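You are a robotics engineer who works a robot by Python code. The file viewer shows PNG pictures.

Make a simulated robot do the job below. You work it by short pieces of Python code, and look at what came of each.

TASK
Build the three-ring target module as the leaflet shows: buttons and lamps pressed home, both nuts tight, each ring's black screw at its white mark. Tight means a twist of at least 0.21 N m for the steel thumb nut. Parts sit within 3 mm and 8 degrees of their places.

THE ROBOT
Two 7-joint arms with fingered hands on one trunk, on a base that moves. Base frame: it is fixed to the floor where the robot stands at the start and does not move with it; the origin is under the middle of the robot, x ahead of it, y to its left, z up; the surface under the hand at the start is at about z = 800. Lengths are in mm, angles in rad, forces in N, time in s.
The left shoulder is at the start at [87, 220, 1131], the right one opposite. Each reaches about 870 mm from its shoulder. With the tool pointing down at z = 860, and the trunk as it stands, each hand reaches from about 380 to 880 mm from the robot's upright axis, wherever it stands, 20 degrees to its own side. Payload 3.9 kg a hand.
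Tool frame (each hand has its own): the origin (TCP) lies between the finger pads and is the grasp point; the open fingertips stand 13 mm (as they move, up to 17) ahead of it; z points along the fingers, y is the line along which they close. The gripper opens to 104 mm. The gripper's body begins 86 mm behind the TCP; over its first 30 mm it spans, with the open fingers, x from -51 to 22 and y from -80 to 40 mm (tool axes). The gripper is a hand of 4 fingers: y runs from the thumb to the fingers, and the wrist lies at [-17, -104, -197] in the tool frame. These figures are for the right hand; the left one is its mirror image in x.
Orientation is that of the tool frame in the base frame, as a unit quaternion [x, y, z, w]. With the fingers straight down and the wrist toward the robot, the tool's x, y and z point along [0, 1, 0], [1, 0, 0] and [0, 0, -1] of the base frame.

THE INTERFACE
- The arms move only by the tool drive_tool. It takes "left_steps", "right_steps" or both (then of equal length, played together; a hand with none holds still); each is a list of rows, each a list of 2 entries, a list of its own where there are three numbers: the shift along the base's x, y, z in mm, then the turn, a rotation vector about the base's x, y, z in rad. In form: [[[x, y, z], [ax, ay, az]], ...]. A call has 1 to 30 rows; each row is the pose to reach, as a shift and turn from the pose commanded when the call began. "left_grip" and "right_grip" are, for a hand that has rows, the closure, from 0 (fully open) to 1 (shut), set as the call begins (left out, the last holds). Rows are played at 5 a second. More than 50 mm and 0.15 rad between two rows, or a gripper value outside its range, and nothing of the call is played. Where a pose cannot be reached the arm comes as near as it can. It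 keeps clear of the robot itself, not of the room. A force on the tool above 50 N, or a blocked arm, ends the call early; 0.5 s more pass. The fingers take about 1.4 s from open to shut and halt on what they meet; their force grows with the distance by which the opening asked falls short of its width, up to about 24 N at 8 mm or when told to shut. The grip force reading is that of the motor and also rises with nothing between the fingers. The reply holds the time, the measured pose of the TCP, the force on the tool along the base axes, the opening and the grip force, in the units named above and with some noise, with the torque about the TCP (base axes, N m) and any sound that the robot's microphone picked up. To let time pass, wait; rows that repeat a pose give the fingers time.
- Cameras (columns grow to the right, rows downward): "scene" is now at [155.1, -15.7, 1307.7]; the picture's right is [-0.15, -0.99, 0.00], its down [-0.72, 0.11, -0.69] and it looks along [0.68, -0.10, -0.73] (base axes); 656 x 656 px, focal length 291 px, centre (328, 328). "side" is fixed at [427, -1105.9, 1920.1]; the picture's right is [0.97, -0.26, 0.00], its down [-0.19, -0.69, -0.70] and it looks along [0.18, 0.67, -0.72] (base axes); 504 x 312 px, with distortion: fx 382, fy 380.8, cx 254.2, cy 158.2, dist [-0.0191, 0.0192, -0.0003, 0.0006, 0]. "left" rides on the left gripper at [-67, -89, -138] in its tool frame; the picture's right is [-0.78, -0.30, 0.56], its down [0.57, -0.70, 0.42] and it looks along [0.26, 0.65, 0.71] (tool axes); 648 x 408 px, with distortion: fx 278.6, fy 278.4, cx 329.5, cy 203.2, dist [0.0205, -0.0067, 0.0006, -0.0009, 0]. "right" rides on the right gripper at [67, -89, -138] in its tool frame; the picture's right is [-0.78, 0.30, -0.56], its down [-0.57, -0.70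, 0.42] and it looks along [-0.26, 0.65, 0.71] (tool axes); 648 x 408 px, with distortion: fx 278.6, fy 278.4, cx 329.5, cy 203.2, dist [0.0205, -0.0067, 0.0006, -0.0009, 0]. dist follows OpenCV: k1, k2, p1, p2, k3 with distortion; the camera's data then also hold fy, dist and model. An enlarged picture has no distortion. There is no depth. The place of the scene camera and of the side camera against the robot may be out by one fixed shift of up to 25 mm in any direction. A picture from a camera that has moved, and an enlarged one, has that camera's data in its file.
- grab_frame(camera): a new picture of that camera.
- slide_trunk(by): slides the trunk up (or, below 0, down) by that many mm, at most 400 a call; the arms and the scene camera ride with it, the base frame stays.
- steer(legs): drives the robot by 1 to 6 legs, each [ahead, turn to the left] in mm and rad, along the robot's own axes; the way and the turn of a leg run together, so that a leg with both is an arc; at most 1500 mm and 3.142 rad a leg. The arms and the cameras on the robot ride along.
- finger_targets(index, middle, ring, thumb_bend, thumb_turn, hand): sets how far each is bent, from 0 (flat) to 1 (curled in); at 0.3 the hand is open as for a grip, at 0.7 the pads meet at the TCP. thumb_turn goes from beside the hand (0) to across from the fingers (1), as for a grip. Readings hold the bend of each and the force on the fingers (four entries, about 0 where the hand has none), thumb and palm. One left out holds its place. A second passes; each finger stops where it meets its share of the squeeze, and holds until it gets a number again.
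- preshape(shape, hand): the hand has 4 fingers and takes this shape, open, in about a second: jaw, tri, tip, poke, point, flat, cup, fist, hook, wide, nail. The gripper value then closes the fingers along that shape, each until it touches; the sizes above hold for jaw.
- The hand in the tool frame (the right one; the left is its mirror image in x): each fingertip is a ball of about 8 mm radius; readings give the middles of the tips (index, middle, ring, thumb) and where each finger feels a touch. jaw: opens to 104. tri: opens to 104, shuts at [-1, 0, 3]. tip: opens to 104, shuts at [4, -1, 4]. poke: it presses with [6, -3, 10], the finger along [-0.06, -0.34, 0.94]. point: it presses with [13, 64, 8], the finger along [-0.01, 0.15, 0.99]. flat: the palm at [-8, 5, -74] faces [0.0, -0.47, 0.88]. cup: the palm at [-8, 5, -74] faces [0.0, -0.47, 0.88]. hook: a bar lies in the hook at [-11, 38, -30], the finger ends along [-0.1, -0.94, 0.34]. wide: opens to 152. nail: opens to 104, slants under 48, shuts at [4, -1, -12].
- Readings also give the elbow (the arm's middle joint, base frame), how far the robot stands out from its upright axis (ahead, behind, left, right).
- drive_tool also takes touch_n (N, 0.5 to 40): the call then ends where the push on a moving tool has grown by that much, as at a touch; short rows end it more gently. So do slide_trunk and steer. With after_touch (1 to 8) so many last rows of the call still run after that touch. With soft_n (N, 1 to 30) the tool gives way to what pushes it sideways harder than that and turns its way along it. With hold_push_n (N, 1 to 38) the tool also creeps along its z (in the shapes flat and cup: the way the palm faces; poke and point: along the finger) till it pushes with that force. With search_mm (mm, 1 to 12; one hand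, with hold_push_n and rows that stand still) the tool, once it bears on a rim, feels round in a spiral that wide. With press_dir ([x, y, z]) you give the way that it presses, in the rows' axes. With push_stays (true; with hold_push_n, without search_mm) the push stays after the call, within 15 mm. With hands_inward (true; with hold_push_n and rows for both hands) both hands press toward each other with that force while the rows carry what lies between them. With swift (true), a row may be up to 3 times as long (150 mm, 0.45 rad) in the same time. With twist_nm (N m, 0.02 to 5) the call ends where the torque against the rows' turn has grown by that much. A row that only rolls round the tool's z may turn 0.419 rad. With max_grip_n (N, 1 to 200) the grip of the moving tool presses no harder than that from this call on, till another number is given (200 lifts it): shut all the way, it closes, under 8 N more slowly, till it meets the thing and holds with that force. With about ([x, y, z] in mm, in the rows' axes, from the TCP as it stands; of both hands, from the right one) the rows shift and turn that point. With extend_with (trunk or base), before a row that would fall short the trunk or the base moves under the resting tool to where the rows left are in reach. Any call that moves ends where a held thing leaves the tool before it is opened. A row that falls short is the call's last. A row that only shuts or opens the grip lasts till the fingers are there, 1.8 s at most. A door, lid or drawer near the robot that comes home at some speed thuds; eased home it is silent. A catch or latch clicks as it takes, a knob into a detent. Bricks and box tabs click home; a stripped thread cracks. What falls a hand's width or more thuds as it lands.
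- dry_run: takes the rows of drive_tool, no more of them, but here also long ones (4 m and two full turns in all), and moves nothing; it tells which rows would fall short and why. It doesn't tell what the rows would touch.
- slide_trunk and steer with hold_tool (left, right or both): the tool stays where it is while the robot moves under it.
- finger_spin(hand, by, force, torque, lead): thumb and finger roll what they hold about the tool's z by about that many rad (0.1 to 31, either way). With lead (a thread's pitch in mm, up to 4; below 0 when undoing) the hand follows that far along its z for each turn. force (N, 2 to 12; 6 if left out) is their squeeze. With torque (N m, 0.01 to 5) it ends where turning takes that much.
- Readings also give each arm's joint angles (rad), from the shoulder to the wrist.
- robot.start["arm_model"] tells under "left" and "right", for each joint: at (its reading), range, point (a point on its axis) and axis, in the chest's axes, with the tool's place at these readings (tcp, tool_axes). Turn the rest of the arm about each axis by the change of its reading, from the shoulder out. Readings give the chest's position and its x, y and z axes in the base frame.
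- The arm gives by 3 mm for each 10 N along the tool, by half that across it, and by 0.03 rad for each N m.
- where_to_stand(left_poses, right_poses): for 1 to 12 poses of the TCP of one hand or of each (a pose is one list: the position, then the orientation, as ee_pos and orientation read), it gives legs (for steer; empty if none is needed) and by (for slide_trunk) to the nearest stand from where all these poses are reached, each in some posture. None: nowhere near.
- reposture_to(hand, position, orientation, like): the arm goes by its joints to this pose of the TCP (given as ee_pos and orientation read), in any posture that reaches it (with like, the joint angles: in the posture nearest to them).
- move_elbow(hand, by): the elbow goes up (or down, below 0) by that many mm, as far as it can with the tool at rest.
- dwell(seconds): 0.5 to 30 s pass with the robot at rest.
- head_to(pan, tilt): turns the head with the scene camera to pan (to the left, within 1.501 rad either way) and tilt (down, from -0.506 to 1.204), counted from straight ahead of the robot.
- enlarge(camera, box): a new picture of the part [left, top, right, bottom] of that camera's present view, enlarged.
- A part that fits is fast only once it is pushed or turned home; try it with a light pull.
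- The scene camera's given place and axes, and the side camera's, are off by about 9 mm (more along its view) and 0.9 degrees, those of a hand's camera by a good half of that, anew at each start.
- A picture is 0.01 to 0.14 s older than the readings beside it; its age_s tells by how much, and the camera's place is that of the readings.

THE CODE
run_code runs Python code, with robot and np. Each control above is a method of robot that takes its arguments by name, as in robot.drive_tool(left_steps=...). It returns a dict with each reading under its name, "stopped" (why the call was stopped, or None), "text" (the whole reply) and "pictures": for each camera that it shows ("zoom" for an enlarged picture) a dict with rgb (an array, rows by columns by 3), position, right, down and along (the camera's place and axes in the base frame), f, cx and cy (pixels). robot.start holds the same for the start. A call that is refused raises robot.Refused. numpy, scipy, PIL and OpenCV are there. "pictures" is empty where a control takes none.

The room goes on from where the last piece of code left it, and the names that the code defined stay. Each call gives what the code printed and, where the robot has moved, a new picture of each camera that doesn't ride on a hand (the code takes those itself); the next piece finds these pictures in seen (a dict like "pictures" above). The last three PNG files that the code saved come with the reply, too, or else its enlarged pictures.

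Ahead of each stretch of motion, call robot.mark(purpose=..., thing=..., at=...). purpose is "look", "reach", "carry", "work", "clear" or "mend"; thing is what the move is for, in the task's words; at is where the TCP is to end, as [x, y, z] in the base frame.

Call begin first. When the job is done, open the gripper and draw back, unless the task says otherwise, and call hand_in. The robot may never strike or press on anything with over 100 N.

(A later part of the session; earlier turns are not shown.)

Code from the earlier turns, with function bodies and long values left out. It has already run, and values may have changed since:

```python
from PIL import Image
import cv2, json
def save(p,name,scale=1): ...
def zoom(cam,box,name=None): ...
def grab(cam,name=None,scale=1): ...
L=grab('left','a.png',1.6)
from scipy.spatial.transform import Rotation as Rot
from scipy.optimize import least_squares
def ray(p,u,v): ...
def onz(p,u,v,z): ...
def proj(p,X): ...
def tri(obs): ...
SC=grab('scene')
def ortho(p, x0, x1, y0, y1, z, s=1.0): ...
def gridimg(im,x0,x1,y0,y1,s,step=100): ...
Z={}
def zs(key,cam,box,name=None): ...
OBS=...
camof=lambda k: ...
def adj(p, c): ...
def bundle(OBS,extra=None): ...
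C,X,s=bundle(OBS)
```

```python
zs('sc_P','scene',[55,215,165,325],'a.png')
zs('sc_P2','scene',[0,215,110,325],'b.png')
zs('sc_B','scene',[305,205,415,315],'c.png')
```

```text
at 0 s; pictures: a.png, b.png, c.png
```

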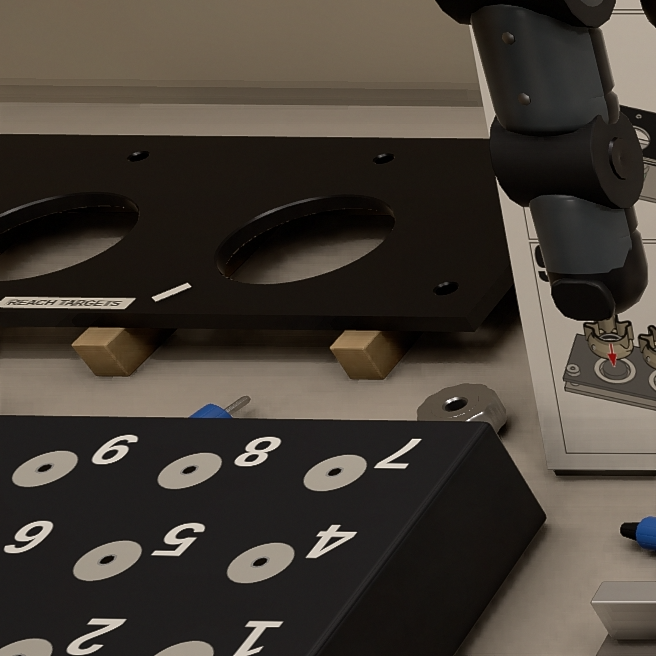

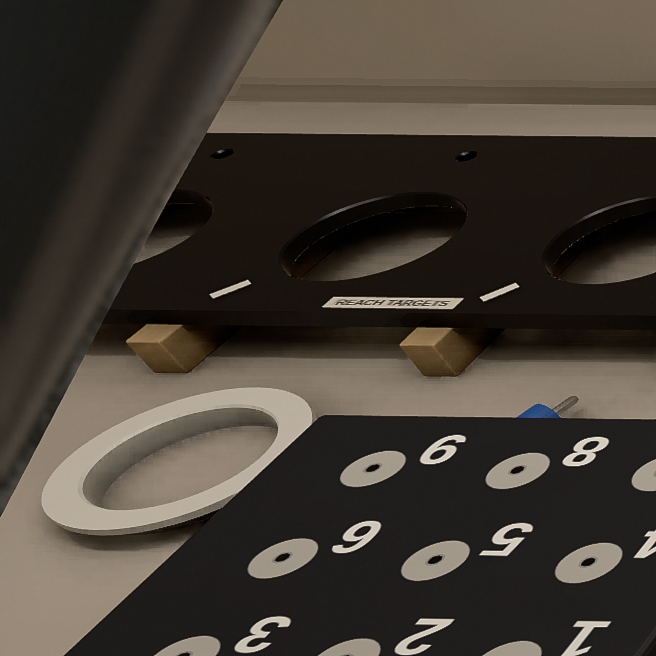

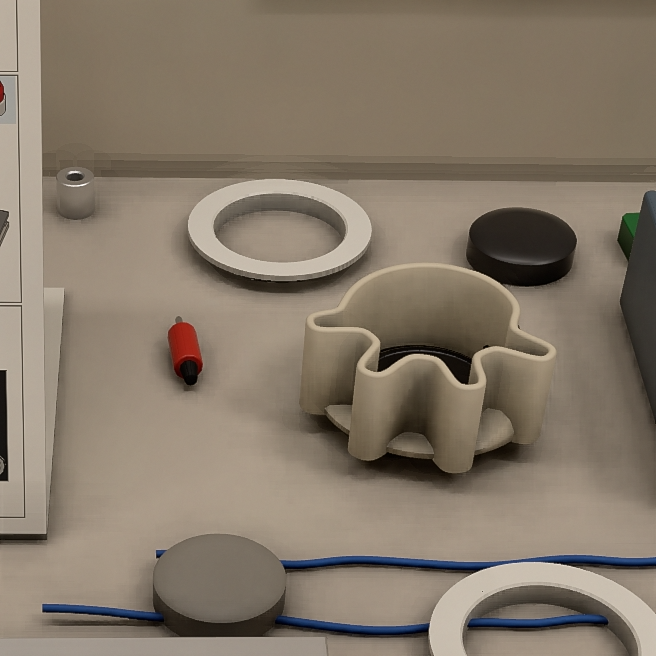

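```python
OBS['sd_4']=dict(sp2=(313,223),lamp3=(287,133),lamp2=(272,90))
OBS['sd_5']=dict(bk1=(203,213),wrB=(181,76),sockA=(85,283))
OBS['sc_B']=dict(sp2=(75,176),bk1=(522,238),wrB=(279,228),grey=(219,577))
OBS['r_2'].update(sp2=(333,111),bk1=(472,294),wrB=(390,202),lamp3=(284,42))
OBS['l_2'].update(wrB=(249,66))
OBS['sd_8']=dict(s9=(58,229),s8=(61,264),s7=(65,301),wrL=(112,178),mk1=(198,75),mk2=(210,139),mk3=(224,210),lh1=(318,89))
OBS['sc_P']=dict(s9=(44,468),s8=(189,470),s7=(335,471),mk3=(172,292))
OBS['sc_P2']=dict(wrL=(178,458),mk2=(230,289),mk3=(500,291))
C,X,s=bundle(OBS)
for c in C: print(c,C[c][:3],np.degrees(C[c][3:]))
print(np.sqrt(np.mean(s.fun**2)),np.abs(s.fun).max())
d=X['pin1']-X['pin3'];TH=np.arctan2(-d[0],d[1]);print(np.degrees(TH))
U=np.array([np.cos(TH),np.sin(TH),0]);V=np.array([-np.sin(TH),np.cos(TH),0]);W=np.array([0,0,1.])
def tb(P): P=np.array(P);return np.array([P@U,P@V,P[...,2]]).T
def bt(u,v,z): return u*U+v*V+z*W
for n in X: print(n,X[n],tb(X[n]))
def A(k): return adj(Z[k],C[camof(k)])
def sh(n,k,u,v,z): P=onz(A(k),u,v,z);print(n,P,tb(P));return P
sh('g1','sd_3',203,157,820);sh('g2','sd_3',228,240,820);sh('g3','sd_6',236,65,820)
sh('bk2','sd_7',319,42,820);sh('nutR','sd_7',327,187,820);sh('nutL','sc_P',455,404,820)
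for nm,uv in dict(l1=(258,48),l2=(272,90),l3=(287,133)).items(): sh(nm,'sd_4',*uv,X['lamp3'][2])
sh('wall','sd_4',340,180,806);sh('wall','sd_3',265,125,806);sh('wall','sd_7',450,165,806);sh('wall','sc_B',400,180,806);sh('wall','sc_P',300,105,806)
sh('leaf base BR','sd_4',190,247,808);sh('leaf prop','sd_4',153,162,808)
sh('yellow','sd_3',213,88,812);sh('yellow','sd_6',281,165,812)
sh('tp FL','sd_8',177,42,833);sh('tp BL','sd_8',321,37,833);sh('tp FR','sc_P',480,318,833)
print(tri([(A('sd_3'),198,215),(adj(SC,C['scene']),311,161)]))
print(tri([(A('sd_8'),329,87),(adj(L,C['left']),189,130)]))
```

```text
scene [-0.63  5.6  32.57] [0.06 0.28 0.13]
side [ 5.89 -2.55 10.35] [-0.26  0.   -0.24]
left [-1.2   0.52  4.15] [-0.37 -0.1   0.33]
right [ 3.11  2.18 -3.73] [ 0.17  0.13 -0.03]
0.46451728594274283 2.3266607042152425
-8.724040601599203
bk1 [ 916.81 -329.35  817.85] [ 956.16 -186.49  817.85]
blue2 [698.28  24.63 809.95] [686.47 130.26 809.95]
cFL [549.22 312.88 812.63] [495.41 392.56 812.63]
cFR [ 480.25 -141.49  814.79] [496.15 -67.01 814.79]
grey [ 686.85 -131.32  818.02] [698.82 -25.62 818.02]
lamp3 [1006.44  -44.27  839.97] [1001.51  108.9   839.97]
leafBR [735.52 -66.46 808.54] [737.1   45.87 808.54]
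mk2 [954.1  653.3  826.92] [843.97 790.45 826.92]
mk3 [932.83 531.07 827.35] [841.49 666.41 827.35]
pin1 [593.85 200.41 844.33] [556.58 288.16 844.33]
pin2 [574.96  77.22 845.13] [556.59 163.54 845.13]
pin3 [556.09 -45.65 846.57] [556.58  39.22 846.57]
railBR [ 628.41 -159.84  835.26] [645.38 -62.68 835.26]
railFR [ 617.82 -158.16  835.29] [634.66 -62.62 835.29]
redtip [731.48 214.65 808.57] [690.46 323.11 808.57]
s7 [748.53 386.39 856.18] [681.27 495.45 856.18]
s8 [757.72 441.21 856.01] [682.03 551.03 856.01]
s9 [767.73 496.22 855.6 ] [683.58 606.92 855.6 ]
sp1 [722.31 125.06 822.62] [694.98 233.17 822.62]
sp2 [ 998.84 -113.62  824.41] [1004.52   39.2   824.41]
studL [567.42 291.63 856.4 ] [516.63 374.32 856.4 ]
studR [ 503.9  -124.88  858.94] [517.01 -47.01 858.94]
wA [687.67 -60.17 810.91] [688.84  44.83 810.91]
wB [488.13 -24.37 809.34] [486.18  49.95 809.34]
wC [ 713.51 -110.55  811.34] [722.02  -1.05 811.34]
wrB [ 948.66 -211.83  816.21] [969.81 -65.49 816.21]
wrL [851.65 635.81 809.62] [745.36 757.63 809.62]
g1 [1040.91  268.07  820.  ] [988.21 422.85 820.  ]
g2 [1023.99  168.14  820.  ] [986.64 321.51 820.  ]
g3 [ 909.27 -400.93  820.  ] [ 959.57 -258.38  820.  ]
bk2 [ 899.82 -546.93  820.  ] [ 972.37 -404.12  820.  ]
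nutR [ 865.37 -632.62  820.  ] [ 951.31 -494.04  820.  ]
nutL [837.32 386.02 820.  ] [769.08 508.55 820.  ]
l1 [1019.55   41.73  839.97] [1001.43  195.89  839.97]
l2 [1012.72   -1.51  839.97] [1001.23  152.11  839.97]
l3 [1006.41  -44.28  839.97] [1001.48  108.88  839.97]
wall [1041.47  -63.65  806.  ] [1039.07   95.05  806.  ]
wall [1110.1   312.42  806.  ] [1049.87  477.19  806.  ]
wall [ 944.33 -632.29  806.  ] [1029.31 -481.74  806.  ]
wall [1003.17 -290.26  806.  ] [1035.59 -134.75  806.  ]
wall [1148.38  561.95  806.  ] [1049.86  729.63  806.  ]
leaf base BR [920.85 -99.24 808.  ] [925.25  41.58 808.  ]
leaf prop [924.79 -16.71 808.  ] [916.62 123.75 808.  ]
yellow [1084.29  361.87  812.  ] [1016.86  522.15  812.  ]
yellow [ 909.66 -472.73  812.  ] [ 970.84 -329.29  812.  ]
tp FL [969.8  832.57 833.  ] [832.3  970.03 833.  ]
tp BL [1115.8   804.96  833.  ] [980.8  964.89 833.  ]
tp FR [881.54 382.46 833.  ] [813.33 511.74 833.  ]
(array([ 883.25,  -89.97, 1066.11]), [np.float64(0.5084852708769366), np.float64(0.5084852708771425)])
(array([ 952.14,  322.  , 1064.55]), [np.float64(0.6594519715966952), np.float64(0.6594519715969085)])
at 0 s; pictures: none, as the robot has not moved
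```

```python
zs('sc_U','scene',[150,380,520,656],'a.png')
zs('sd_R','side',[0,100,230,312],'b.png')
zs('sd_H','side',[90,5,240,100],'c.png')
```

```text
at 0 s; pictures: a.png, b.png, c.png
```

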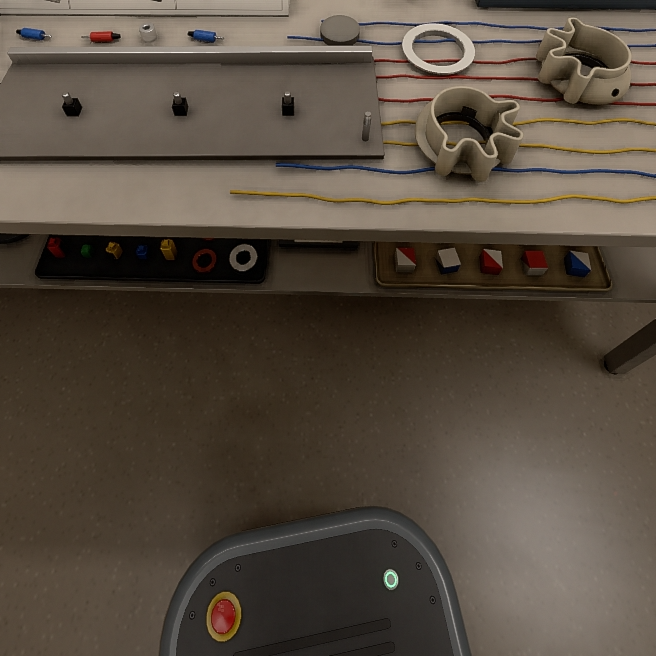

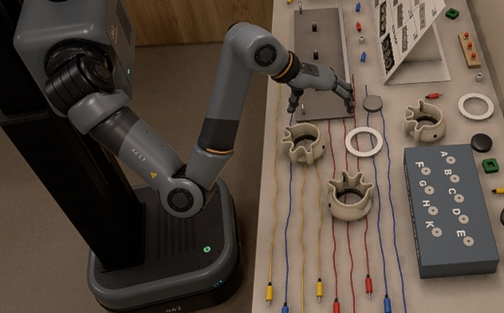

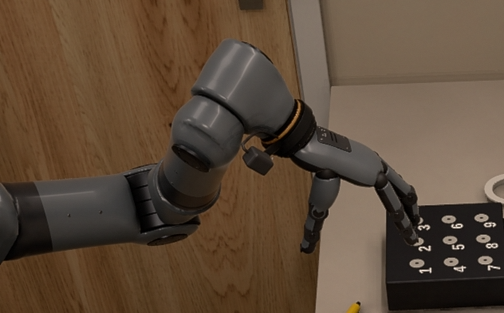

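```python
zs('sc_HL','scene',[0,0,280,280],'a.png')
zs('sc_HR','scene',[420,60,656,296],'b.png')
zs('sd_HR','side',[100,105,250,200],'c.png')
```

```text
at 0 s; pictures: a.png, b.png, c.png
```

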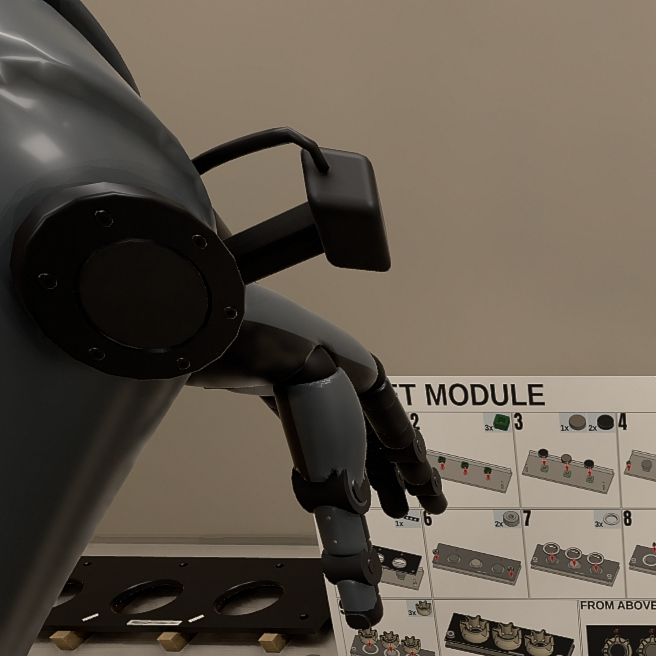

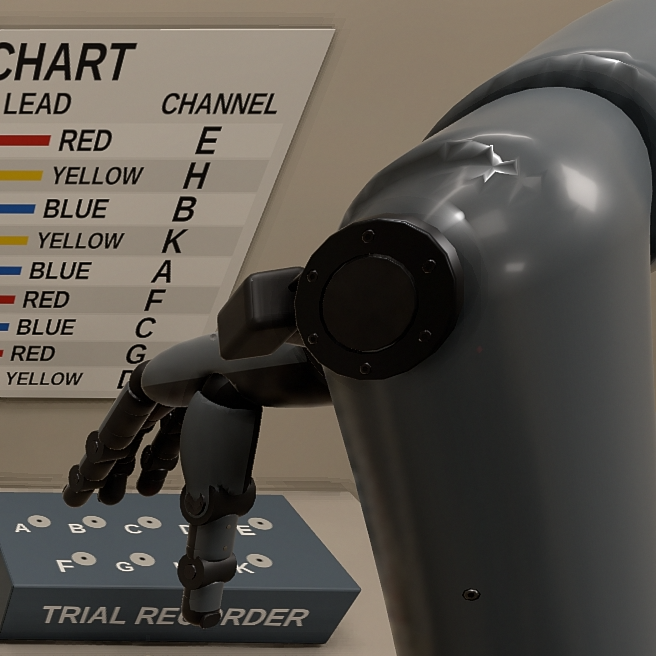

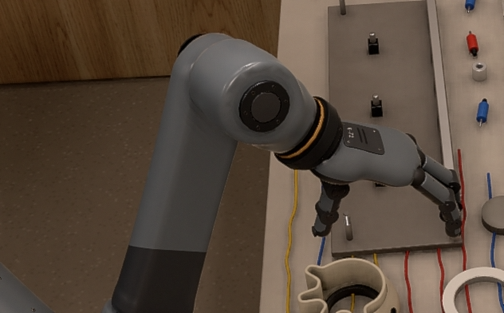

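```python
print('led',tri([(A('sc_U'),391,579),(A('sd_R'),207,249)]))
P=tri([(A('sc_U'),391,579),(A('sd_R'),207,249)])[0]
print('base front',onz(A('sc_U'),300,515,P[2]-10),onz(A('sc_U'),462,620,P[2]-10),onz(A('sc_U'),162,650,P[2]-10))
print('edge',tb(onz(A('sc_U'),20,222,806)),tb(onz(A('sc_U'),640,234,806)))
print('leg foot',tb(onz(A('sc_U'),612,372,0)))
for zz in (200,300,400,500,600): print('shelf',zz,tb(onz(A('sc_U'),330,295,zz)))
AM=robot.start['arm_model']
def fk(hand,q,chest=np.array([0,0,1123.]),Rc=np.eye(3),pts=None):
    m=AM[hand];Rr=np.eye(3);t=np.zeros(3);Ts=[]
    for i in range(7):
        a=np.array(m['axis'][i]);a=a/np.linalg.norm(a);p=np.array(m['point'][i])
        Ri=Rot.from_rotvec(a*(q[i]-m['at'][i])).as_matrix();ti=p-Ri@p
        t=Rr@ti+t;Rr=Rr@Ri;Ts.append((Rc@Rr,Rc@t+chest))
    R0=np.array(m['tool_axes']).T
    return Ts[6][0]@np.array(m['tcp'])+Ts[6][1],Ts[6][0]@R0,Ts
def jpts(hand,q,**k):
    p,Rt,Ts=fk(hand,q,**k)
    return np.array([Ts[i][0]@np.array(AM[hand]['point'][i])+Ts[i][1] for i in range(7)]),np.array([Ts[i][0]@np.array(AM[hand]['axis'][i]) for i in range(7)]),p,Rt
for k,nm,hs in (('sd_H','a.png',['left']),('sd_HR','b.png',['right']),('sd_R','c.png',['right'])):
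    im=cv2.resize(Z[k]['rgb'],None,fx=2,fy=2,interpolation=cv2.INTER_CUBIC)
    for h in hs:
        J,Ax,p,Rt=jpts(h,AM[h]['at'],chest=np.array([0.9,0.4,1123]))
        tips=np.array(robot.start[h+'_fingertips'])@Rt.T+p
        cam=Rt@np.array([67 if h=='right' else -67,-89,-138])+p
        for i,j in enumerate(list(J)+[p,cam]+list(tips)):
            uv=(proj(A(k),j)[0]*2).astype(int);cv2.circle(im,tuple(map(int,uv)),3,(255,255,0),-1);cv2.putText(im,str(i+1),tuple(map(int,uv+4)),0,0.5,(0,255,0),1)
        for j,a in zip(J,Ax):
            uv=(proj(A(k),[j-a*50,j+a*50])*2).astype(int);cv2.line(im,tuple(map(int,uv[0])),tuple(map(int,uv[1])),(255,0,0),1)
    Image.fromarray(im).save(nm)
for h in('left','right'):
    J,Ax,p,Rt=jpts(h,AM[h]['at']);print((J-p)@Rt);print(Ax@Rt)
```

```text
led (array([ 141.53, -122.5 ,  263.77]), [np.float64(0.5980282553652359), np.float64(0.5980282553652061)])
base front [230.3   -4.66 253.77] [  87.91 -209.36  253.77] [122.55 194.96 253.77]
edge [421.38 301.57 806.  ] [ 408.69 -310.34  806.  ]
leg foot [ 482.2  -649.52    0.  ]
shelf 200 [575.12 -23.27 200.  ]
shelf 300 [537.99 -20.3  300.  ]
shelf 400 [500.85 -17.34 400.  ]
shelf 500 [463.72 -14.38 500.  ]
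shelf 600 [426.59 -11.42 600.  ]
[[  18.   -483.7   -30.05]
 [  84.9  -466.9   -38.36]
 [ 131.7  -401.9    -5.05]
 [ 225.21 -230.71   56.65]
 [ 150.7  -183.2   -13.83]
 [  16.78 -104.48 -196.51]
 [  16.78  -71.38 -152.61]]
[[-0.96  0.    0.3 ]
 [-0.24  0.57 -0.78]
 [-0.54 -0.75 -0.38]
 [-0.65  0.09  0.75]
 [ 0.73 -0.17  0.66]
 [-0.59 -0.65  0.49]
 [-0.   -0.6  -0.8 ]]
[[ 143.97 -463.25  -92.72]
 [  75.17 -453.37  -95.11]
 [  25.58 -414.19  -35.69]
 [ -87.72 -297.04   87.96]
 [ -55.65 -224.61    7.37]
 [ -16.72 -104.46 -196.52]
 [ -16.72  -71.37 -152.61]]
[[-0.96 -0.   -0.3 ]
 [-0.14 -0.88  0.46]
 [-0.57  0.45  0.68]
 [-0.82 -0.23 -0.53]
 [ 0.41  0.42 -0.81]
 [-0.9   0.35 -0.27]
 [ 0.    0.6   0.8 ]]
at 0 s; pictures: a.png, b.png, c.png
```

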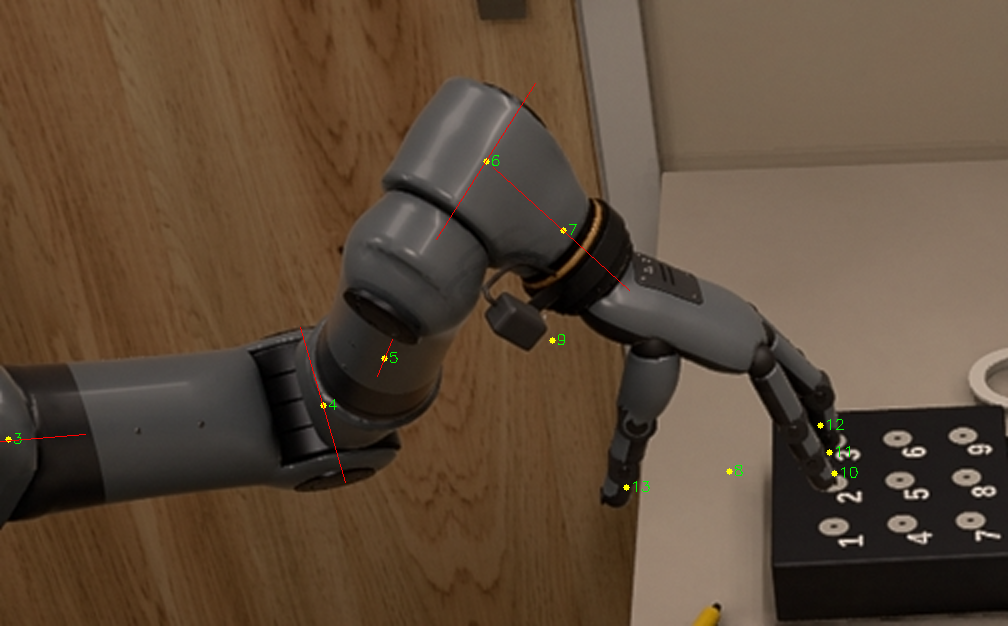

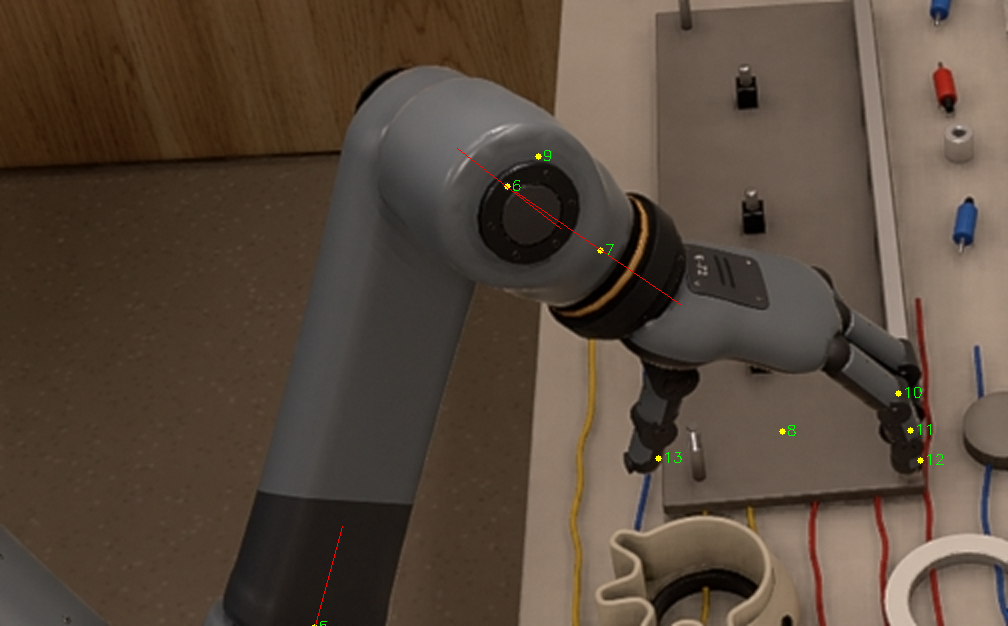

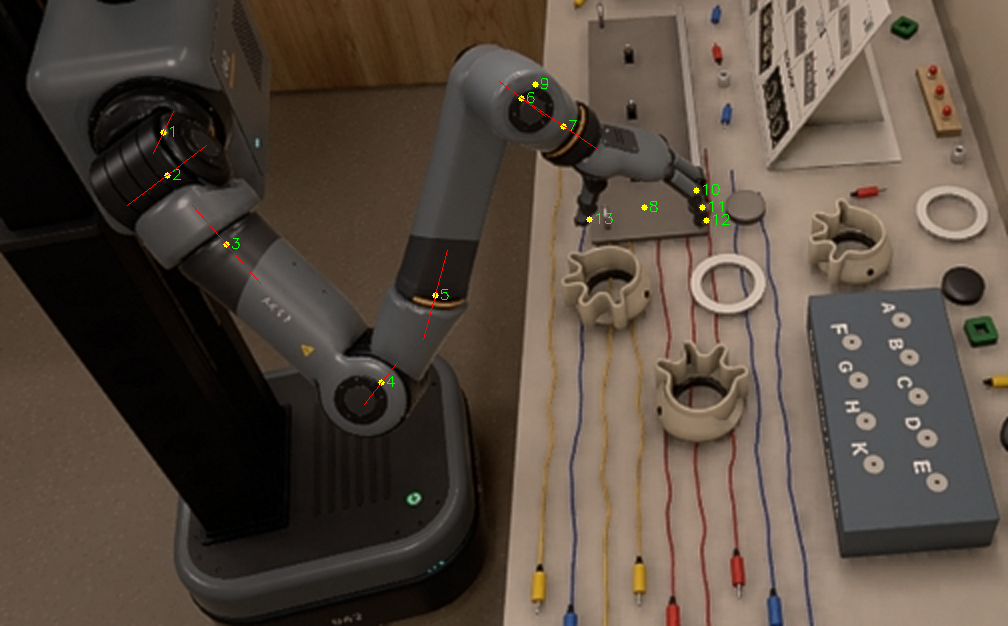

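```python
zs('sc_W','scene',[300,130,410,240],'a.png')
zs('sd_W','side',[250,80,410,180],'b.png')
zs('sc_Rec','scene',[390,215,570,395],'c.png')
```

```text
at 0 s; pictures: a.png, b.png, c.png
```

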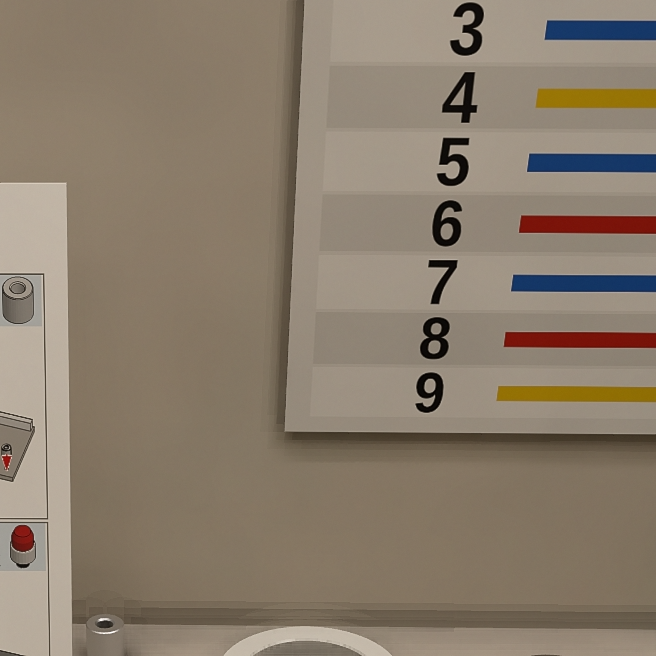

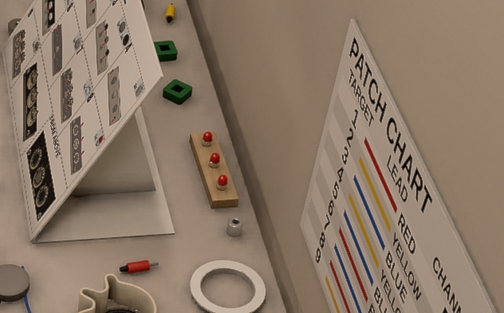

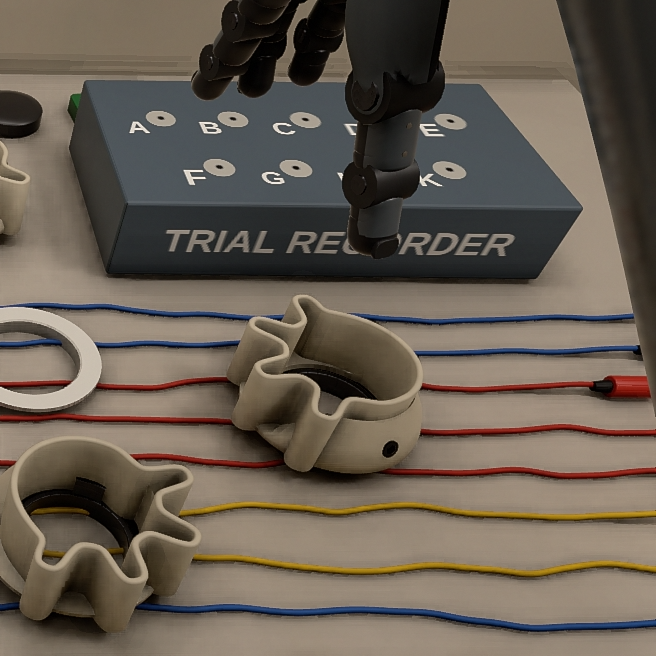

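```python
def T2(n,*obs):
    P,e=tri([(A(k) if isinstance(k,str) else k,u,v) for k,u,v in obs]);print(n,tb(P),np.round(e,1));return P
T2('chart BL',('sc_W',286,431),('sd_W',302,226),('r_2',464,104))
T2('chart TL',(adj(SC,C['scene']),354,70),('sd_W',353,17))
T2('leaf TR',('sc_W',66,183),('sd_3',198,215))
T2('recA',('sc_Rec',161,118),('sd_6',85,48))
T2('recE',('sc_Rec',451,121),('sd_7',153,132))
T2('recK',('sc_Rec',451,171),('sd_7',33,98))
T2('rec BR',('sc_Rec',478,86),('sd_7',270,203))
T2('rec BL',('sc_Rec',86,80),('sd_5',159,222))
for n,uv in dict(FL=(128,203),FR=(582,209)).items(): sh('rec'+n,'sc_Rec',*uv,860)
for n,uv in dict(BR=(488,422),).items(): sh('box'+n,'sc_P',*uv,856)
sh('boxBL','sc_P2',318,416,856)
q=adj(SC,C['scene'])
for uv in ((93,343),(0,342)): print(tb(onz(q,*uv,856)))
sh('prop top','sd_W',138,108,960)
for k,uv in (('sc_R',(597,198)),): sh('wrF',k,*uv,816)
for n,uv in dict(r1=(414,362),r2=(481,322),r3=(378,268)).items(): print(n,tb(onz(q,*uv,835)))
```

```text
chart BL [1053.22  -53.35  903.25] [0.9 1.  0.3]
chart TL [1052.86  -51.39 1203.42] [0.4 0.4]
leaf TR [ 886.61   44.76 1066.56] [0.7 0.7]
recA [ 854.46 -271.75  871.12] [0. 0.]
recE [ 849.3  -478.09  872.37] [0.4 0.4]
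recK [ 788.1  -451.04  871.69] [1. 1.]
rec BR [ 902.65 -523.5   869.58] [0. 0.]
rec BL [ 910.43 -229.58  869.44] [0.3 0.3]
recFL [ 722.31 -343.84  860.  ] [ 766.1  -230.31  860.  ]
recFR [ 670.33 -641.42  860.  ] [ 759.87 -532.32  860.  ]
boxBR [771.46 338.29 856.  ] [711.23 451.39 856.  ]
boxBL [804.56 531.28 856.  ] [714.67 647.16 856.  ]
[536.52 456.38 856.  ]
[538.9  635.42 856.  ]
prop top [887.23 -17.06 960.  ] [879.55 117.71 960.  ]
wrF [ 631.61 -246.22  816.  ] [ 661.65 -147.57  816.  ]
r1 [ 507.55 -155.67  835.  ]
r2 [ 614.46 -321.75  835.  ]
r3 [ 813.14 -123.7   835.  ]
at 0 s; pictures: none, as the robot has not moved
```

```python
def orthoT(p,u0,u1,v0,v1,z,s=2.0,step=50,grid=True):
    us=np.arange(u1,u0,-1/s);vs=np.arange(v1,v0,-1/s)
    UU,VV=np.meshgrid(us,vs,indexing='ij')
    P=UU.reshape(-1,1)*U+VV.reshape(-1,1)*V+z*W
    uv=proj(p,P).astype(np.float32)
    im=cv2.remap(p['rgb'],uv[:,0].reshape(UU.shape),uv[:,1].reshape(UU.shape),cv2.INTER_CUBIC)
    if grid:
        im=np.ascontiguousarray(im)
        for x in np.arange(np.ceil(u0/step)*step,u1,step):
            r=int(round((u1-x)*s));cv2.putText(im,str(int(x)),(2,r-2),0,0.4,(255,255,0),1)
            for y in np.arange(np.ceil(v0/step)*step,v1,step):
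                c=int(round((v1-y)*s));cv2.drawMarker(im,(c,r),(0,255,255),cv2.MARKER_CROSS,7,1)
        for y in np.arange(np.ceil(v0/step)*step,v1,step):
            c=int(round((v1-y)*s));cv2.putText(im,str(int(y)),(c+2,12),0,0.4,(255,255,0),1)
    return im
def gam(im,g=0.55): return (255*(im/255.)**g).astype(np.uint8)
a=orthoT(A('sc_P'),780,1020,480,1000,827);b=orthoT(A('sc_P2'),780,1020,480,1000,827);c=orthoT(A('sd_8'),780,1020,480,1000,827)
Image.fromarray(gam(np.vstack([np.maximum(a,b),c]))).save('a.png')
a=orthoT(A('sd_3'),940,1040,280,470,819,s=4,step=20);b=orthoT(A('sd_6'),910,1010,-350,-160,819,s=4,step=20)
Image.fromarray(np.vstack([a,b])).save('b.png')
r=robot.dry_run(right_steps=[[[100,0,0],[0,0,0]]]);print(r['text']);print(r.keys())
```

```text
every row is in reach
right fingertips at the last pose, as now bent (base frame): [[692.0, -285.0, 1027.0], [693.0, -308.0, 1026.0], [692.0, -332.0, 1030.0], [573.0, -297.0, 1029.0]]
dict_keys(['stopped', 'text', 'every row is in reach', 'right fingertips at the last pose, as now bent (base frame)', 'pictures'])
at 0 s; pictures: scene, side, a.png, b.png
```

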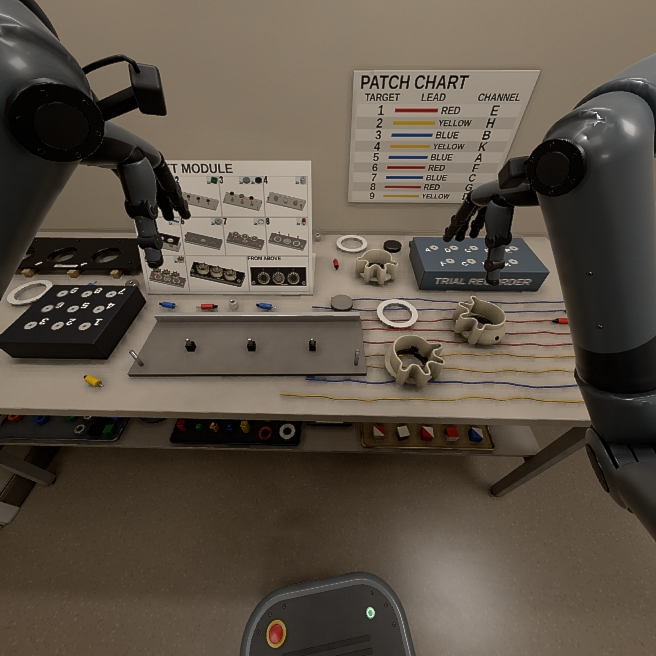

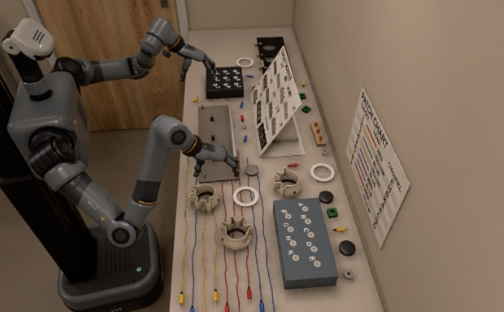

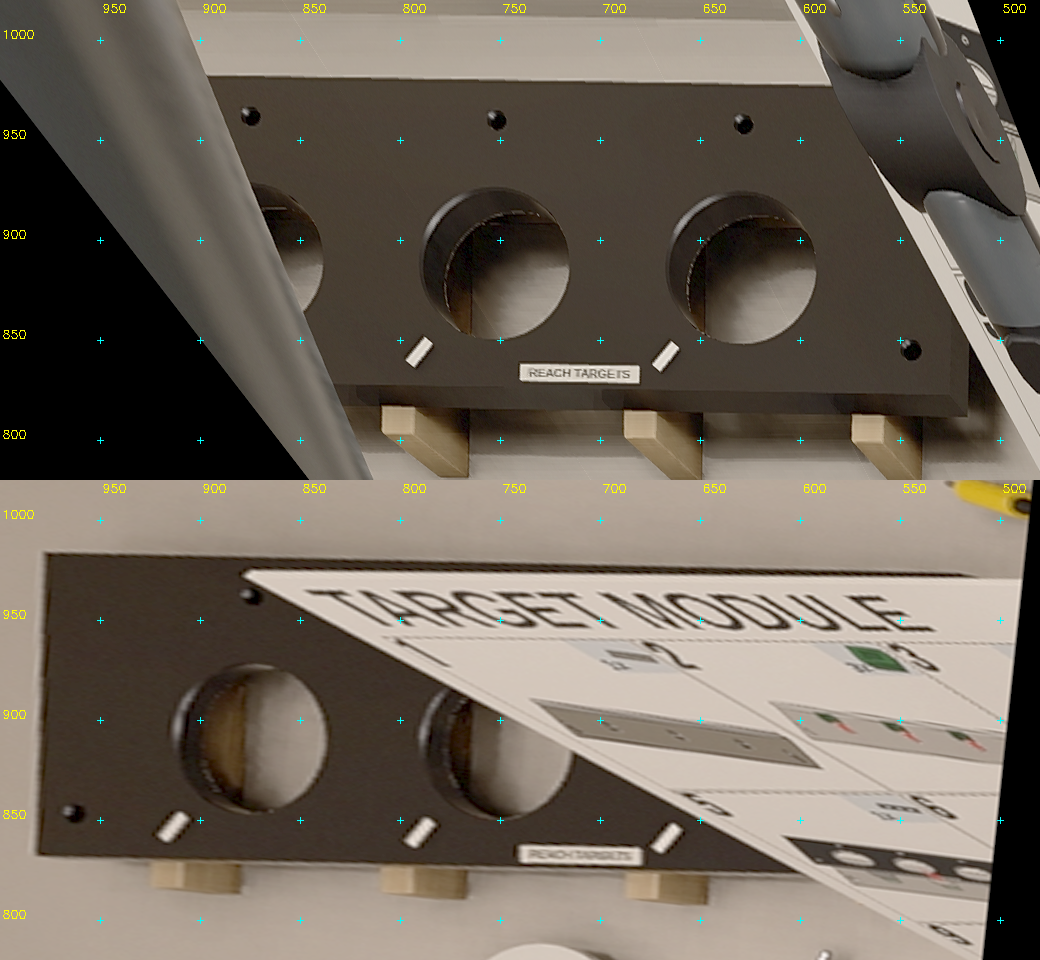

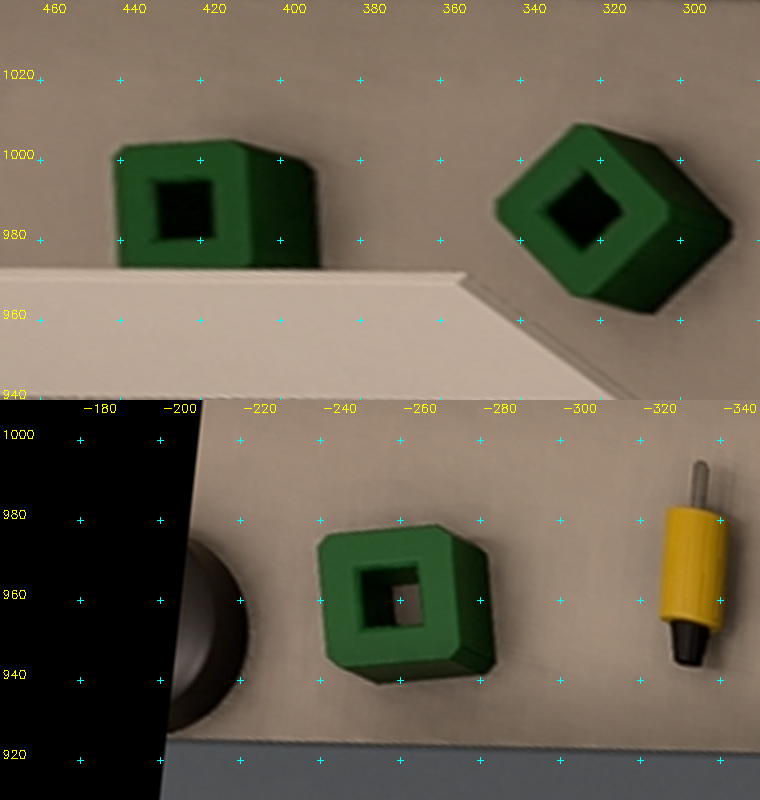

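```python
R0=np.array([[0,1,0],[1,0,0],[0,0,-1.]]).T
def Rz(a): return Rot.from_rotvec([0,0,a]).as_matrix()
def Rtool(yaw,pitch=0,roll=0):
    # degrees; yaw of the closing line from the bench's depth axis; pitch about tool x, roll about tool y
    return Rz(TH+np.radians(yaw))@R0@Rot.from_rotvec([np.radians(pitch),0,0]).as_matrix()@Rot.from_rotvec([0,np.radians(roll),0]).as_matrix()
def skew(a): return np.array([[0,-a[2],a[1]],[a[2],0,-a[0]],[-a[1],a[0],0]])
PRE={h:[(np.array(AM[h]['point'][i]),np.array(AM[h]['axis'][i])/np.linalg.norm(AM[h]['axis'][i])) for i in range(7)] for h in AM}
PK={h:[(skew(a),skew(a)@skew(a)) for p,a in PRE[h]] for h in AM}
I3=np.eye(3)
def kin(h,q,chest,Rc):
    Rr=Rc;t=chest;J=[];Ax=[]
    for i in range(7):
        p,a=PRE[h][i];K,K2=PK[h][i];d=q[i]-AM[h]['at'][i]
        J.append(Rr@p+t);Ax.append(Rr@a)
        Ri=I3+np.sin(d)*K+(1-np.cos(d))*K2
        t=Rr@(p-Ri@p)+t;Rr=Rr@Ri
    return np.array(J),np.array(Ax),Rr@np.array(AM[h]['tcp'])+t,Rr@np.array(AM[h]['tool_axes']).T
def handsph(h,gap=50):
    g=gap/2+8
    S=[(-17,-60,-137,40),(-17,-45,-120,34),(-28,-20,-108,22),(2,-20,-108,22),(-30,15,-95,21),(3,15,-95,21),(72,-100,-150,27),(45,-85,-148,14),
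       (0,-50,-85,20),(0,-(g+52)/2-4,-45,15),(0,-g-4,-20,12)]
    for x in(12,-11,-35): S+=[(x,40,-80,13),(x,(g+50)/2+8,-45,13),(x,g+6,-20,11)]
    S=np.array(S,float)
    if h=='left': S[:,0]*=-1
    return S
def armsph(h,q,chest,Rc,gap=50):
    J,Ax,p,Rt=kin(h,q,chest,Rc)
    Jw=J[4]+Ax[4]*((J[5]-J[4])@Ax[4]);e=(J[5]-Jw)/np.linalg.norm(J[5]-Jw)
    S=[np.r_[J[1]+(J[3]-J[1])*t,50] for t in(0.4,0.6,0.8,1)]
    S+=[np.r_[J[3]+(J[4]-J[3])*t,47] for t in(0.5,1)]
    S+=[np.r_[J[4]+(Jw-J[4])*t,45] for t in np.linspace(0.17,1,6)]
    S+=[np.r_[Jw-e*15,42],np.r_[J[5]-e*25,47],np.r_[J[5]+e*8,46],np.r_[J[6],42]]
    H=handsph(h,gap);H[:,:3]=H[:,:3]@Rt.T+p
    return np.vstack([S,H]),J,p,Rt
def dbox(P,lo,hi):
    d=np.maximum(np.array(lo)-P,P-np.array(hi));return np.linalg.norm(np.maximum(d,0),axis=1)+np.minimum(d.max(1),0)
def dquad(P,a,b,v0,v1):
    a=np.array(a,float);b=np.array(b,float);Q=P[:,[0,2]];t=np.clip((Q-a)@(b-a)/((b-a)@(b-a)),0,1)
    dv=np.maximum(np.maximum(v0-P[:,1],P[:,1]-v1),0)
    return np.hypot(np.linalg.norm(Q-a-t[:,None]*(b-a),axis=1),dv)-3
BOXES={'rec':((750,-526,700),(910,-228,872)),'box':((536,450,700),(716,648,857)),'table':((415,-720,770),(1045,1400,806)),'wall':((1053,-2000,0),(1200,2000,3000)),
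 'r1':((450,-215,700),(565,-100,868)),'r2':((555,-380,700),(675,-262,868)),'r3':((755,-183,700),(872,-65,868)),'rail':((634,-63,700),(646,393,836))}
def clear(S):
    P=tb(S[:,:3]);D={k:dbox(P,*b)-S[:,3] for k,b in BOXES.items()}
    D['leaf']=dquad(P,(737,808),(888,1066),44,464)-S[:,3]
    D['prop']=dquad(P,(917,808),(850,1000),120,390)-S[:,3]
    return D
def stand(u,v,hd=0,dz=0): return bt(u,v,1123+dz),Rz(TH+np.radians(hd))
def selfclear(S,chest,Rc):
    P=(S[:,:3]-chest)@Rc
    return np.minimum(dbox(P,(-110,-135,-230),(125,135,100)),dbox(P,(20,-90,100),(170,90,260)))-S[:,3]
def ik(h,p,Rt,st,q0=None,want=25,gap=50,n=1,wq=0.0,seed=0):
    rng=np.random.default_rng(seed);lo,hi=np.array(AM[h]['range']).T;lo=lo+0.03;hi=hi-0.03;out=[]
    for i in range(n):
        qs=np.clip(q0,lo+1e-3,hi-1e-3) if (q0 is not None and i==0) else rng.uniform(lo,hi)
        def f(q,col=True):
            S,J,pp,RR=armsph(h,q,*st,gap)
            r=[pp-p,Rot.from_matrix(RR@Rt.T).as_rotvec()*200]
            if col:
                D=np.min(list(clear(S[:16]).values()),axis=0)
                r+=[0.05*np.maximum(want-D,0),0.05*np.maximum(10-selfclear(S[2:],*st),0)]
            if q0 is not None and wq: r.append(wq*(q-q0))
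            return np.concatenate(r)
        s=least_squares(f,qs,bounds=(lo,hi),args=(False,),max_nfev=40)
        if np.linalg.norm(s.fun[:6])>15: continue
        s=least_squares(f,s.x,bounds=(lo,hi),max_nfev=40)
        S,J,pp,RR=armsph(h,s.x,*st,gap);D=clear(S)
        k=min(D,key=lambda k:D[k][:16].min());kh=min([k for k in D if k!='table'],key=lambda k:D[k][16:].min())
        out.append(dict(q=s.x,err=round(float(np.linalg.norm(s.fun[:6])),1),arm=(k,int(D[k][:16].argmin()),round(D[k][:16].min())),hand=(kh,int(D[kh][16:].argmin()),round(D[kh][16:].min())),own=round(selfclear(S[2:],*st).min()),elb=tb(J[3]).round(),cost=s.cost))
    return sorted(out,key=lambda o:o['cost'])
import time;t0=time.time()
for st in ((300,100,0,100),(350,150,0,150),(380,250,0,200)):
  print(st)
  for nm,h,pos,ori in (('g1','left',(987,424,818),(-87,0,0)),('g2','left',(987,324,818),(-45,0,0)),('g2','left',(987,324,818),(-45,-15,0)),('l3','right',(1001,109,830),(70,0,0)),('l1','right',(1001,196,830),(70,0,0)),('l1','right',(1001,196,830),(60,-15,0))):
    o=ik(h,bt(*pos),Rtool(*ori),stand(*st),n=5)
    print(nm,ori,o[0] if o else None)
print(time.time()-t0)
```

```text
(300, 100, 0, 100)
g1 (-87, 0, 0) None
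g2 (-45, 0, 0) {'q': array([ 1.57,  0.06,  2.54,  0.77, -1.29, -0.97, -1.63]), 'err': 0.2, 'arm': ('leaf', 9, -21), 'hand': ('prop', 6, -26), 'own': 149, 'elb': array([ 675.,  273., 1204.]), 'cost': np.float64(5.30810391031101)}
g2 (-45, -15, 0) {'q': array([ 0.67,  0.78, -0.83,  0.87, -1.03,  0.64,  1.83]), 'err': 0.3, 'arm': ('leaf', 10, -20), 'hand': ('prop', 7, -16), 'own': 192, 'elb': array([ 564.,  488., 1073.]), 'cost': np.float64(7.249848567601871)}
l3 (70, 0, 0) {'q': array([ 1.42, -0.16,  2.35,  0.54,  1.96,  1.03,  1.42]), 'err': 0.0, 'arm': ('wall', 15, 19), 'hand': ('wall', 18, -11), 'own': 125, 'elb': array([ 652.,  -32., 1148.]), 'cost': np.float64(0.05596446281263667)}
l1 (70, 0, 0) {'q': array([ 1.4 , -0.18,  2.53,  0.35,  1.71,  0.84,  1.6 ]), 'err': 13.8, 'arm': ('leaf', 9, -31), 'hand': ('prop', 6, -6), 'own': 121, 'elb': array([ 647.,  -25., 1140.]), 'cost': np.float64(101.47623378749913)}
l1 (60, -15, 0) {'q': array([ 1.13,  0.15, -1.41,  0.38, -0.61,  0.54,  1.76]), 'err': 0.1, 'arm': ('leaf', 9, 14), 'hand': ('prop', 6, -24), 'own': 128, 'elb': array([ 645.,  -85., 1101.]), 'cost': np.float64(0.17430113637019182)}
(350, 150, 0, 150)
g1 (-87, 0, 0) {'q': array([ 1.11,  0.54, -2.54,  0.26,  0.45,  1.24,  0.98]), 'err': 2.1, 'arm': ('wall', 14, 7), 'hand': ('wall', 0, 14), 'own': 175, 'elb': array([ 682.,  464., 1157.]), 'cost': np.float64(2.740531592648659)}
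g2 (-45, 0, 0) {'q': array([ 1.59, -0.13,  2.54,  1.  , -1.07, -0.93, -1.8 ]), 'err': 0.2, 'arm': ('leaf', 9, -8), 'hand': ('prop', 6, -26), 'own': 131, 'elb': array([ 710.,  271., 1243.]), 'cost': np.float64(2.8627208554720704)}
g2 (-45, -15, 0) {'q': array([ 1.26, -0.35,  1.89,  1.18, -0.29, -1.28, -1.83]), 'err': 0.2, 'arm': ('leaf', 9, -41), 'hand': ('prop', 7, -16), 'own': 100, 'elb': array([ 672.,  247., 1162.]), 'cost': np.float64(12.865127707796866)}
l3 (70, 0, 0) {'q': array([ 0.79,  0.21, -0.28,  0.61, -2.07,  1.07,  1.87]), 'err': 0.0, 'arm': ('wall', 15, 19), 'hand': ('wall', 18, -11), 'own': 123, 'elb': array([ 659.,  -91., 1096.]), 'cost': np.float64(0.049427846169627344)}
l1 (70, 0, 0) {'q': array([ 1.13,  0.22, -1.51,  0.43, -0.85,  0.72,  1.89]), 'err': 0.2, 'arm': ('leaf', 8, -2), 'hand': ('wall', 18, -11), 'own': 136, 'elb': array([ 698.,  -55., 1154.]), 'cost': np.float64(1.4226676758456138)}
l1 (60, -15, 0) {'q': array([ 0.88,  0.37, -1.16,  0.75, -1.03,  0.47,  1.87]), 'err': 0.0, 'arm': ('leaf', 9, 24), 'hand': ('prop', 6, -24), 'own': 139, 'elb': array([ 666., -115., 1109.]), 'cost': np.float64(0.000354687202499876)}
(380, 250, 0, 200)
g1 (-87, 0, 0) {'q': array([ 0.9 ,  0.53, -1.37,  0.45, -0.78,  1.04,  1.24]), 'err': 0.1, 'arm': ('wall', 14, 6), 'hand': ('wall', 0, 12), 'own': 162, 'elb': array([ 695.,  558., 1175.]), 'cost': np.float64(0.7799332676739283)}
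g2 (-45, 0, 0) {'q': array([ 1.56, -0.35,  2.54,  0.99, -0.94, -0.77, -1.77]), 'err': 0.2, 'arm': ('leaf', 9, -5), 'hand': ('prop', 6, -26), 'own': 108, 'elb': array([ 711.,  322., 1268.]), 'cost': np.float64(2.3280898854774934)}
g2 (-45, -15, 0) {'q': array([ 0.52,  0.58, -0.92,  1.03, -1.33,  0.32,  2.05]), 'err': 0.2, 'arm': ('leaf', 14, -5), 'hand': ('prop', 7, -16), 'own': 154, 'elb': array([ 617.,  597., 1115.]), 'cost': np.float64(3.2190162710717694)}
l3 (70, 0, 0) {'q': array([ 0.75,  0.54, -0.91,  0.67, -1.32,  0.89,  1.7 ]), 'err': 0.0, 'arm': ('wall', 15, 19), 'hand': ('wall', 18, -11), 'own': 160, 'elb': array([ 673.,  -73., 1154.]), 'cost': np.float64(0.0493952797211687)}
l1 (70, 0, 0) {'q': array([ 0.94,  0.48, -1.37,  0.68, -0.96,  0.68,  1.78]), 'err': 0.2, 'arm': ('leaf', 8, -8), 'hand': ('wall', 18, -11), 'own': 157, 'elb': array([ 703.,  -41., 1178.]), 'cost': np.float64(2.287904342430085)}
l1 (60, -15, 0) {'q': array([ 0.67,  0.52, -1.06,  0.85, -0.93,  0.52,  1.62]), 'err': 0.1, 'arm': ('leaf', 9, 5), 'hand': ('prop', 6, -24), 'own': 150, 'elb': array([ 653.,  -72., 1133.]), 'cost': np.float64(0.6225554232940674)}
46.586708545684814
at 0 s; pictures: none, as the robot has not moved
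```

```python
rs=[robot.grab_frame(camera='right') for i in range(8)]
print(rs[0].keys())
for k in ('right_ee_pos','right_orientation','robot x, y, heading','chest position','right_ft_force','right_joint angles'):
    if k in rs[0]: print(k,np.mean([r[k] for r in rs],0),np.std([r[k] for r in rs],0)*1)
print(np.std([r['pictures']['right']['position'] for r in rs],0),np.std([r['pictures']['right']['along'] for r in rs],0)*1000)
robot.mark(purpose='reach',thing='green holder',at=list(bt(987,424,818)))
r=robot.preshape(shape='tip',hand='left');print(r['left_fingertips'],r['left_bend'],r['left_finger_gap'])
r=robot.preshape(shape='tri',hand='right');print(r['right_fingertips'],r['right_bend'],r['right_finger_gap']);print(r['text'])
zs('sd_H2','side',[150,20,240,90],'a.png');zs('sc_HL2','scene',[60,90,250,280],'b.png');zs('sc_HR2','scene',[420,130,580,290],'c.png')
```

```text
dict_keys(['stopped', 'text', 'taken', 'pictures'])
[0. 0. 0.] [0. 0. 0.]
[[-12.5, 57.8, 2.7], [10.6, -3.2, -41.1], [30.2, -9.0, -48.1], [0.4, -60.2, 0.8]] [0.32, 0.9, 0.92, 0.3, 0.98] 98.0
[[12.3, 59.4, 2.3], [-11.4, 59.9, 3.6], [-29.6, -7.9, -51.0], [-0.1, -60.0, 1.3]] [0.3, 0.3, 0.93, 0.3, 0.98] 103.9
t: 1.8
left_ee_pos: [553.5, 135.2, 1092.1]
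left_orientation: [0.707, 0.707, 0.0, 0.0]
left_ft_force: [-0.5, 0.1, 0.3]
left_torque: [0.0, -0.01, -0.03]
left_finger_gap: 98.0
left_finger_force: 0.0
left_shape: tip
left_bend: [0.32, 0.93, 0.95, 0.3, 0.98]
left_finger forces: [0.1, 0.0, 0.0, 0.0, 0.0, 0.0]
left_fingertips: [[-12.5, 57.8, 2.7], [10.3, -3.1, -45.4], [31.3, -7.2, -54.4], [0.4, -60.2, 0.8]]
left_joint angles: [0.958, 0.714, -0.389, 2.121, 0.805, -2.011, 0.944]
left_elbow: [320.4, 362.4, 1037.9]
right_ee_pos: [534.4, -296.3, 1029.8]
right_orientation: [0.707, 0.707, 0.0, 0.0]
right_ft_force: [0.7, -1.1, 0.4]
right_torque: [0.01, 0.0, -0.03]
right_finger_gap: 103.9
right_finger_force: 0.1
right_shape: tri
right_bend: [0.3, 0.3, 0.93, 0.3, 0.98]
right_finger forces: [0.1, 0.0, 0.0, 0.1, 0.0, 0.0]
right_fingertips: [[12.3, 59.4, 2.3], [-11.4, 59.9, 3.6], [-29.6, -7.9, -51.0], [-0.1, -60.0, 1.3]]
right_joint angles: [0.503, 0.651, 0.073, 2.208, 0.656, -1.972, 0.457]
right_elbow: [239.9, -386.0, 944.2]
trunk travel left (down, up): [-575.0, 365.0]
robot x, y, heading: [-2.0, -0.9, -0.003]
stands out: [621.0, 235.0, 437.0, 461.0]
chest position: [0.9, 0.4, 1123.0]
chest axes: [[1.0, 0.0, -0.0001], [0.0, 1.0, 0.0], [0.0001, 0.0, 1.0]]
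head pan, tilt: [-0.148, 0.813]
at 2 s; pictures: scene, side, a.png, b.png, c.png
```

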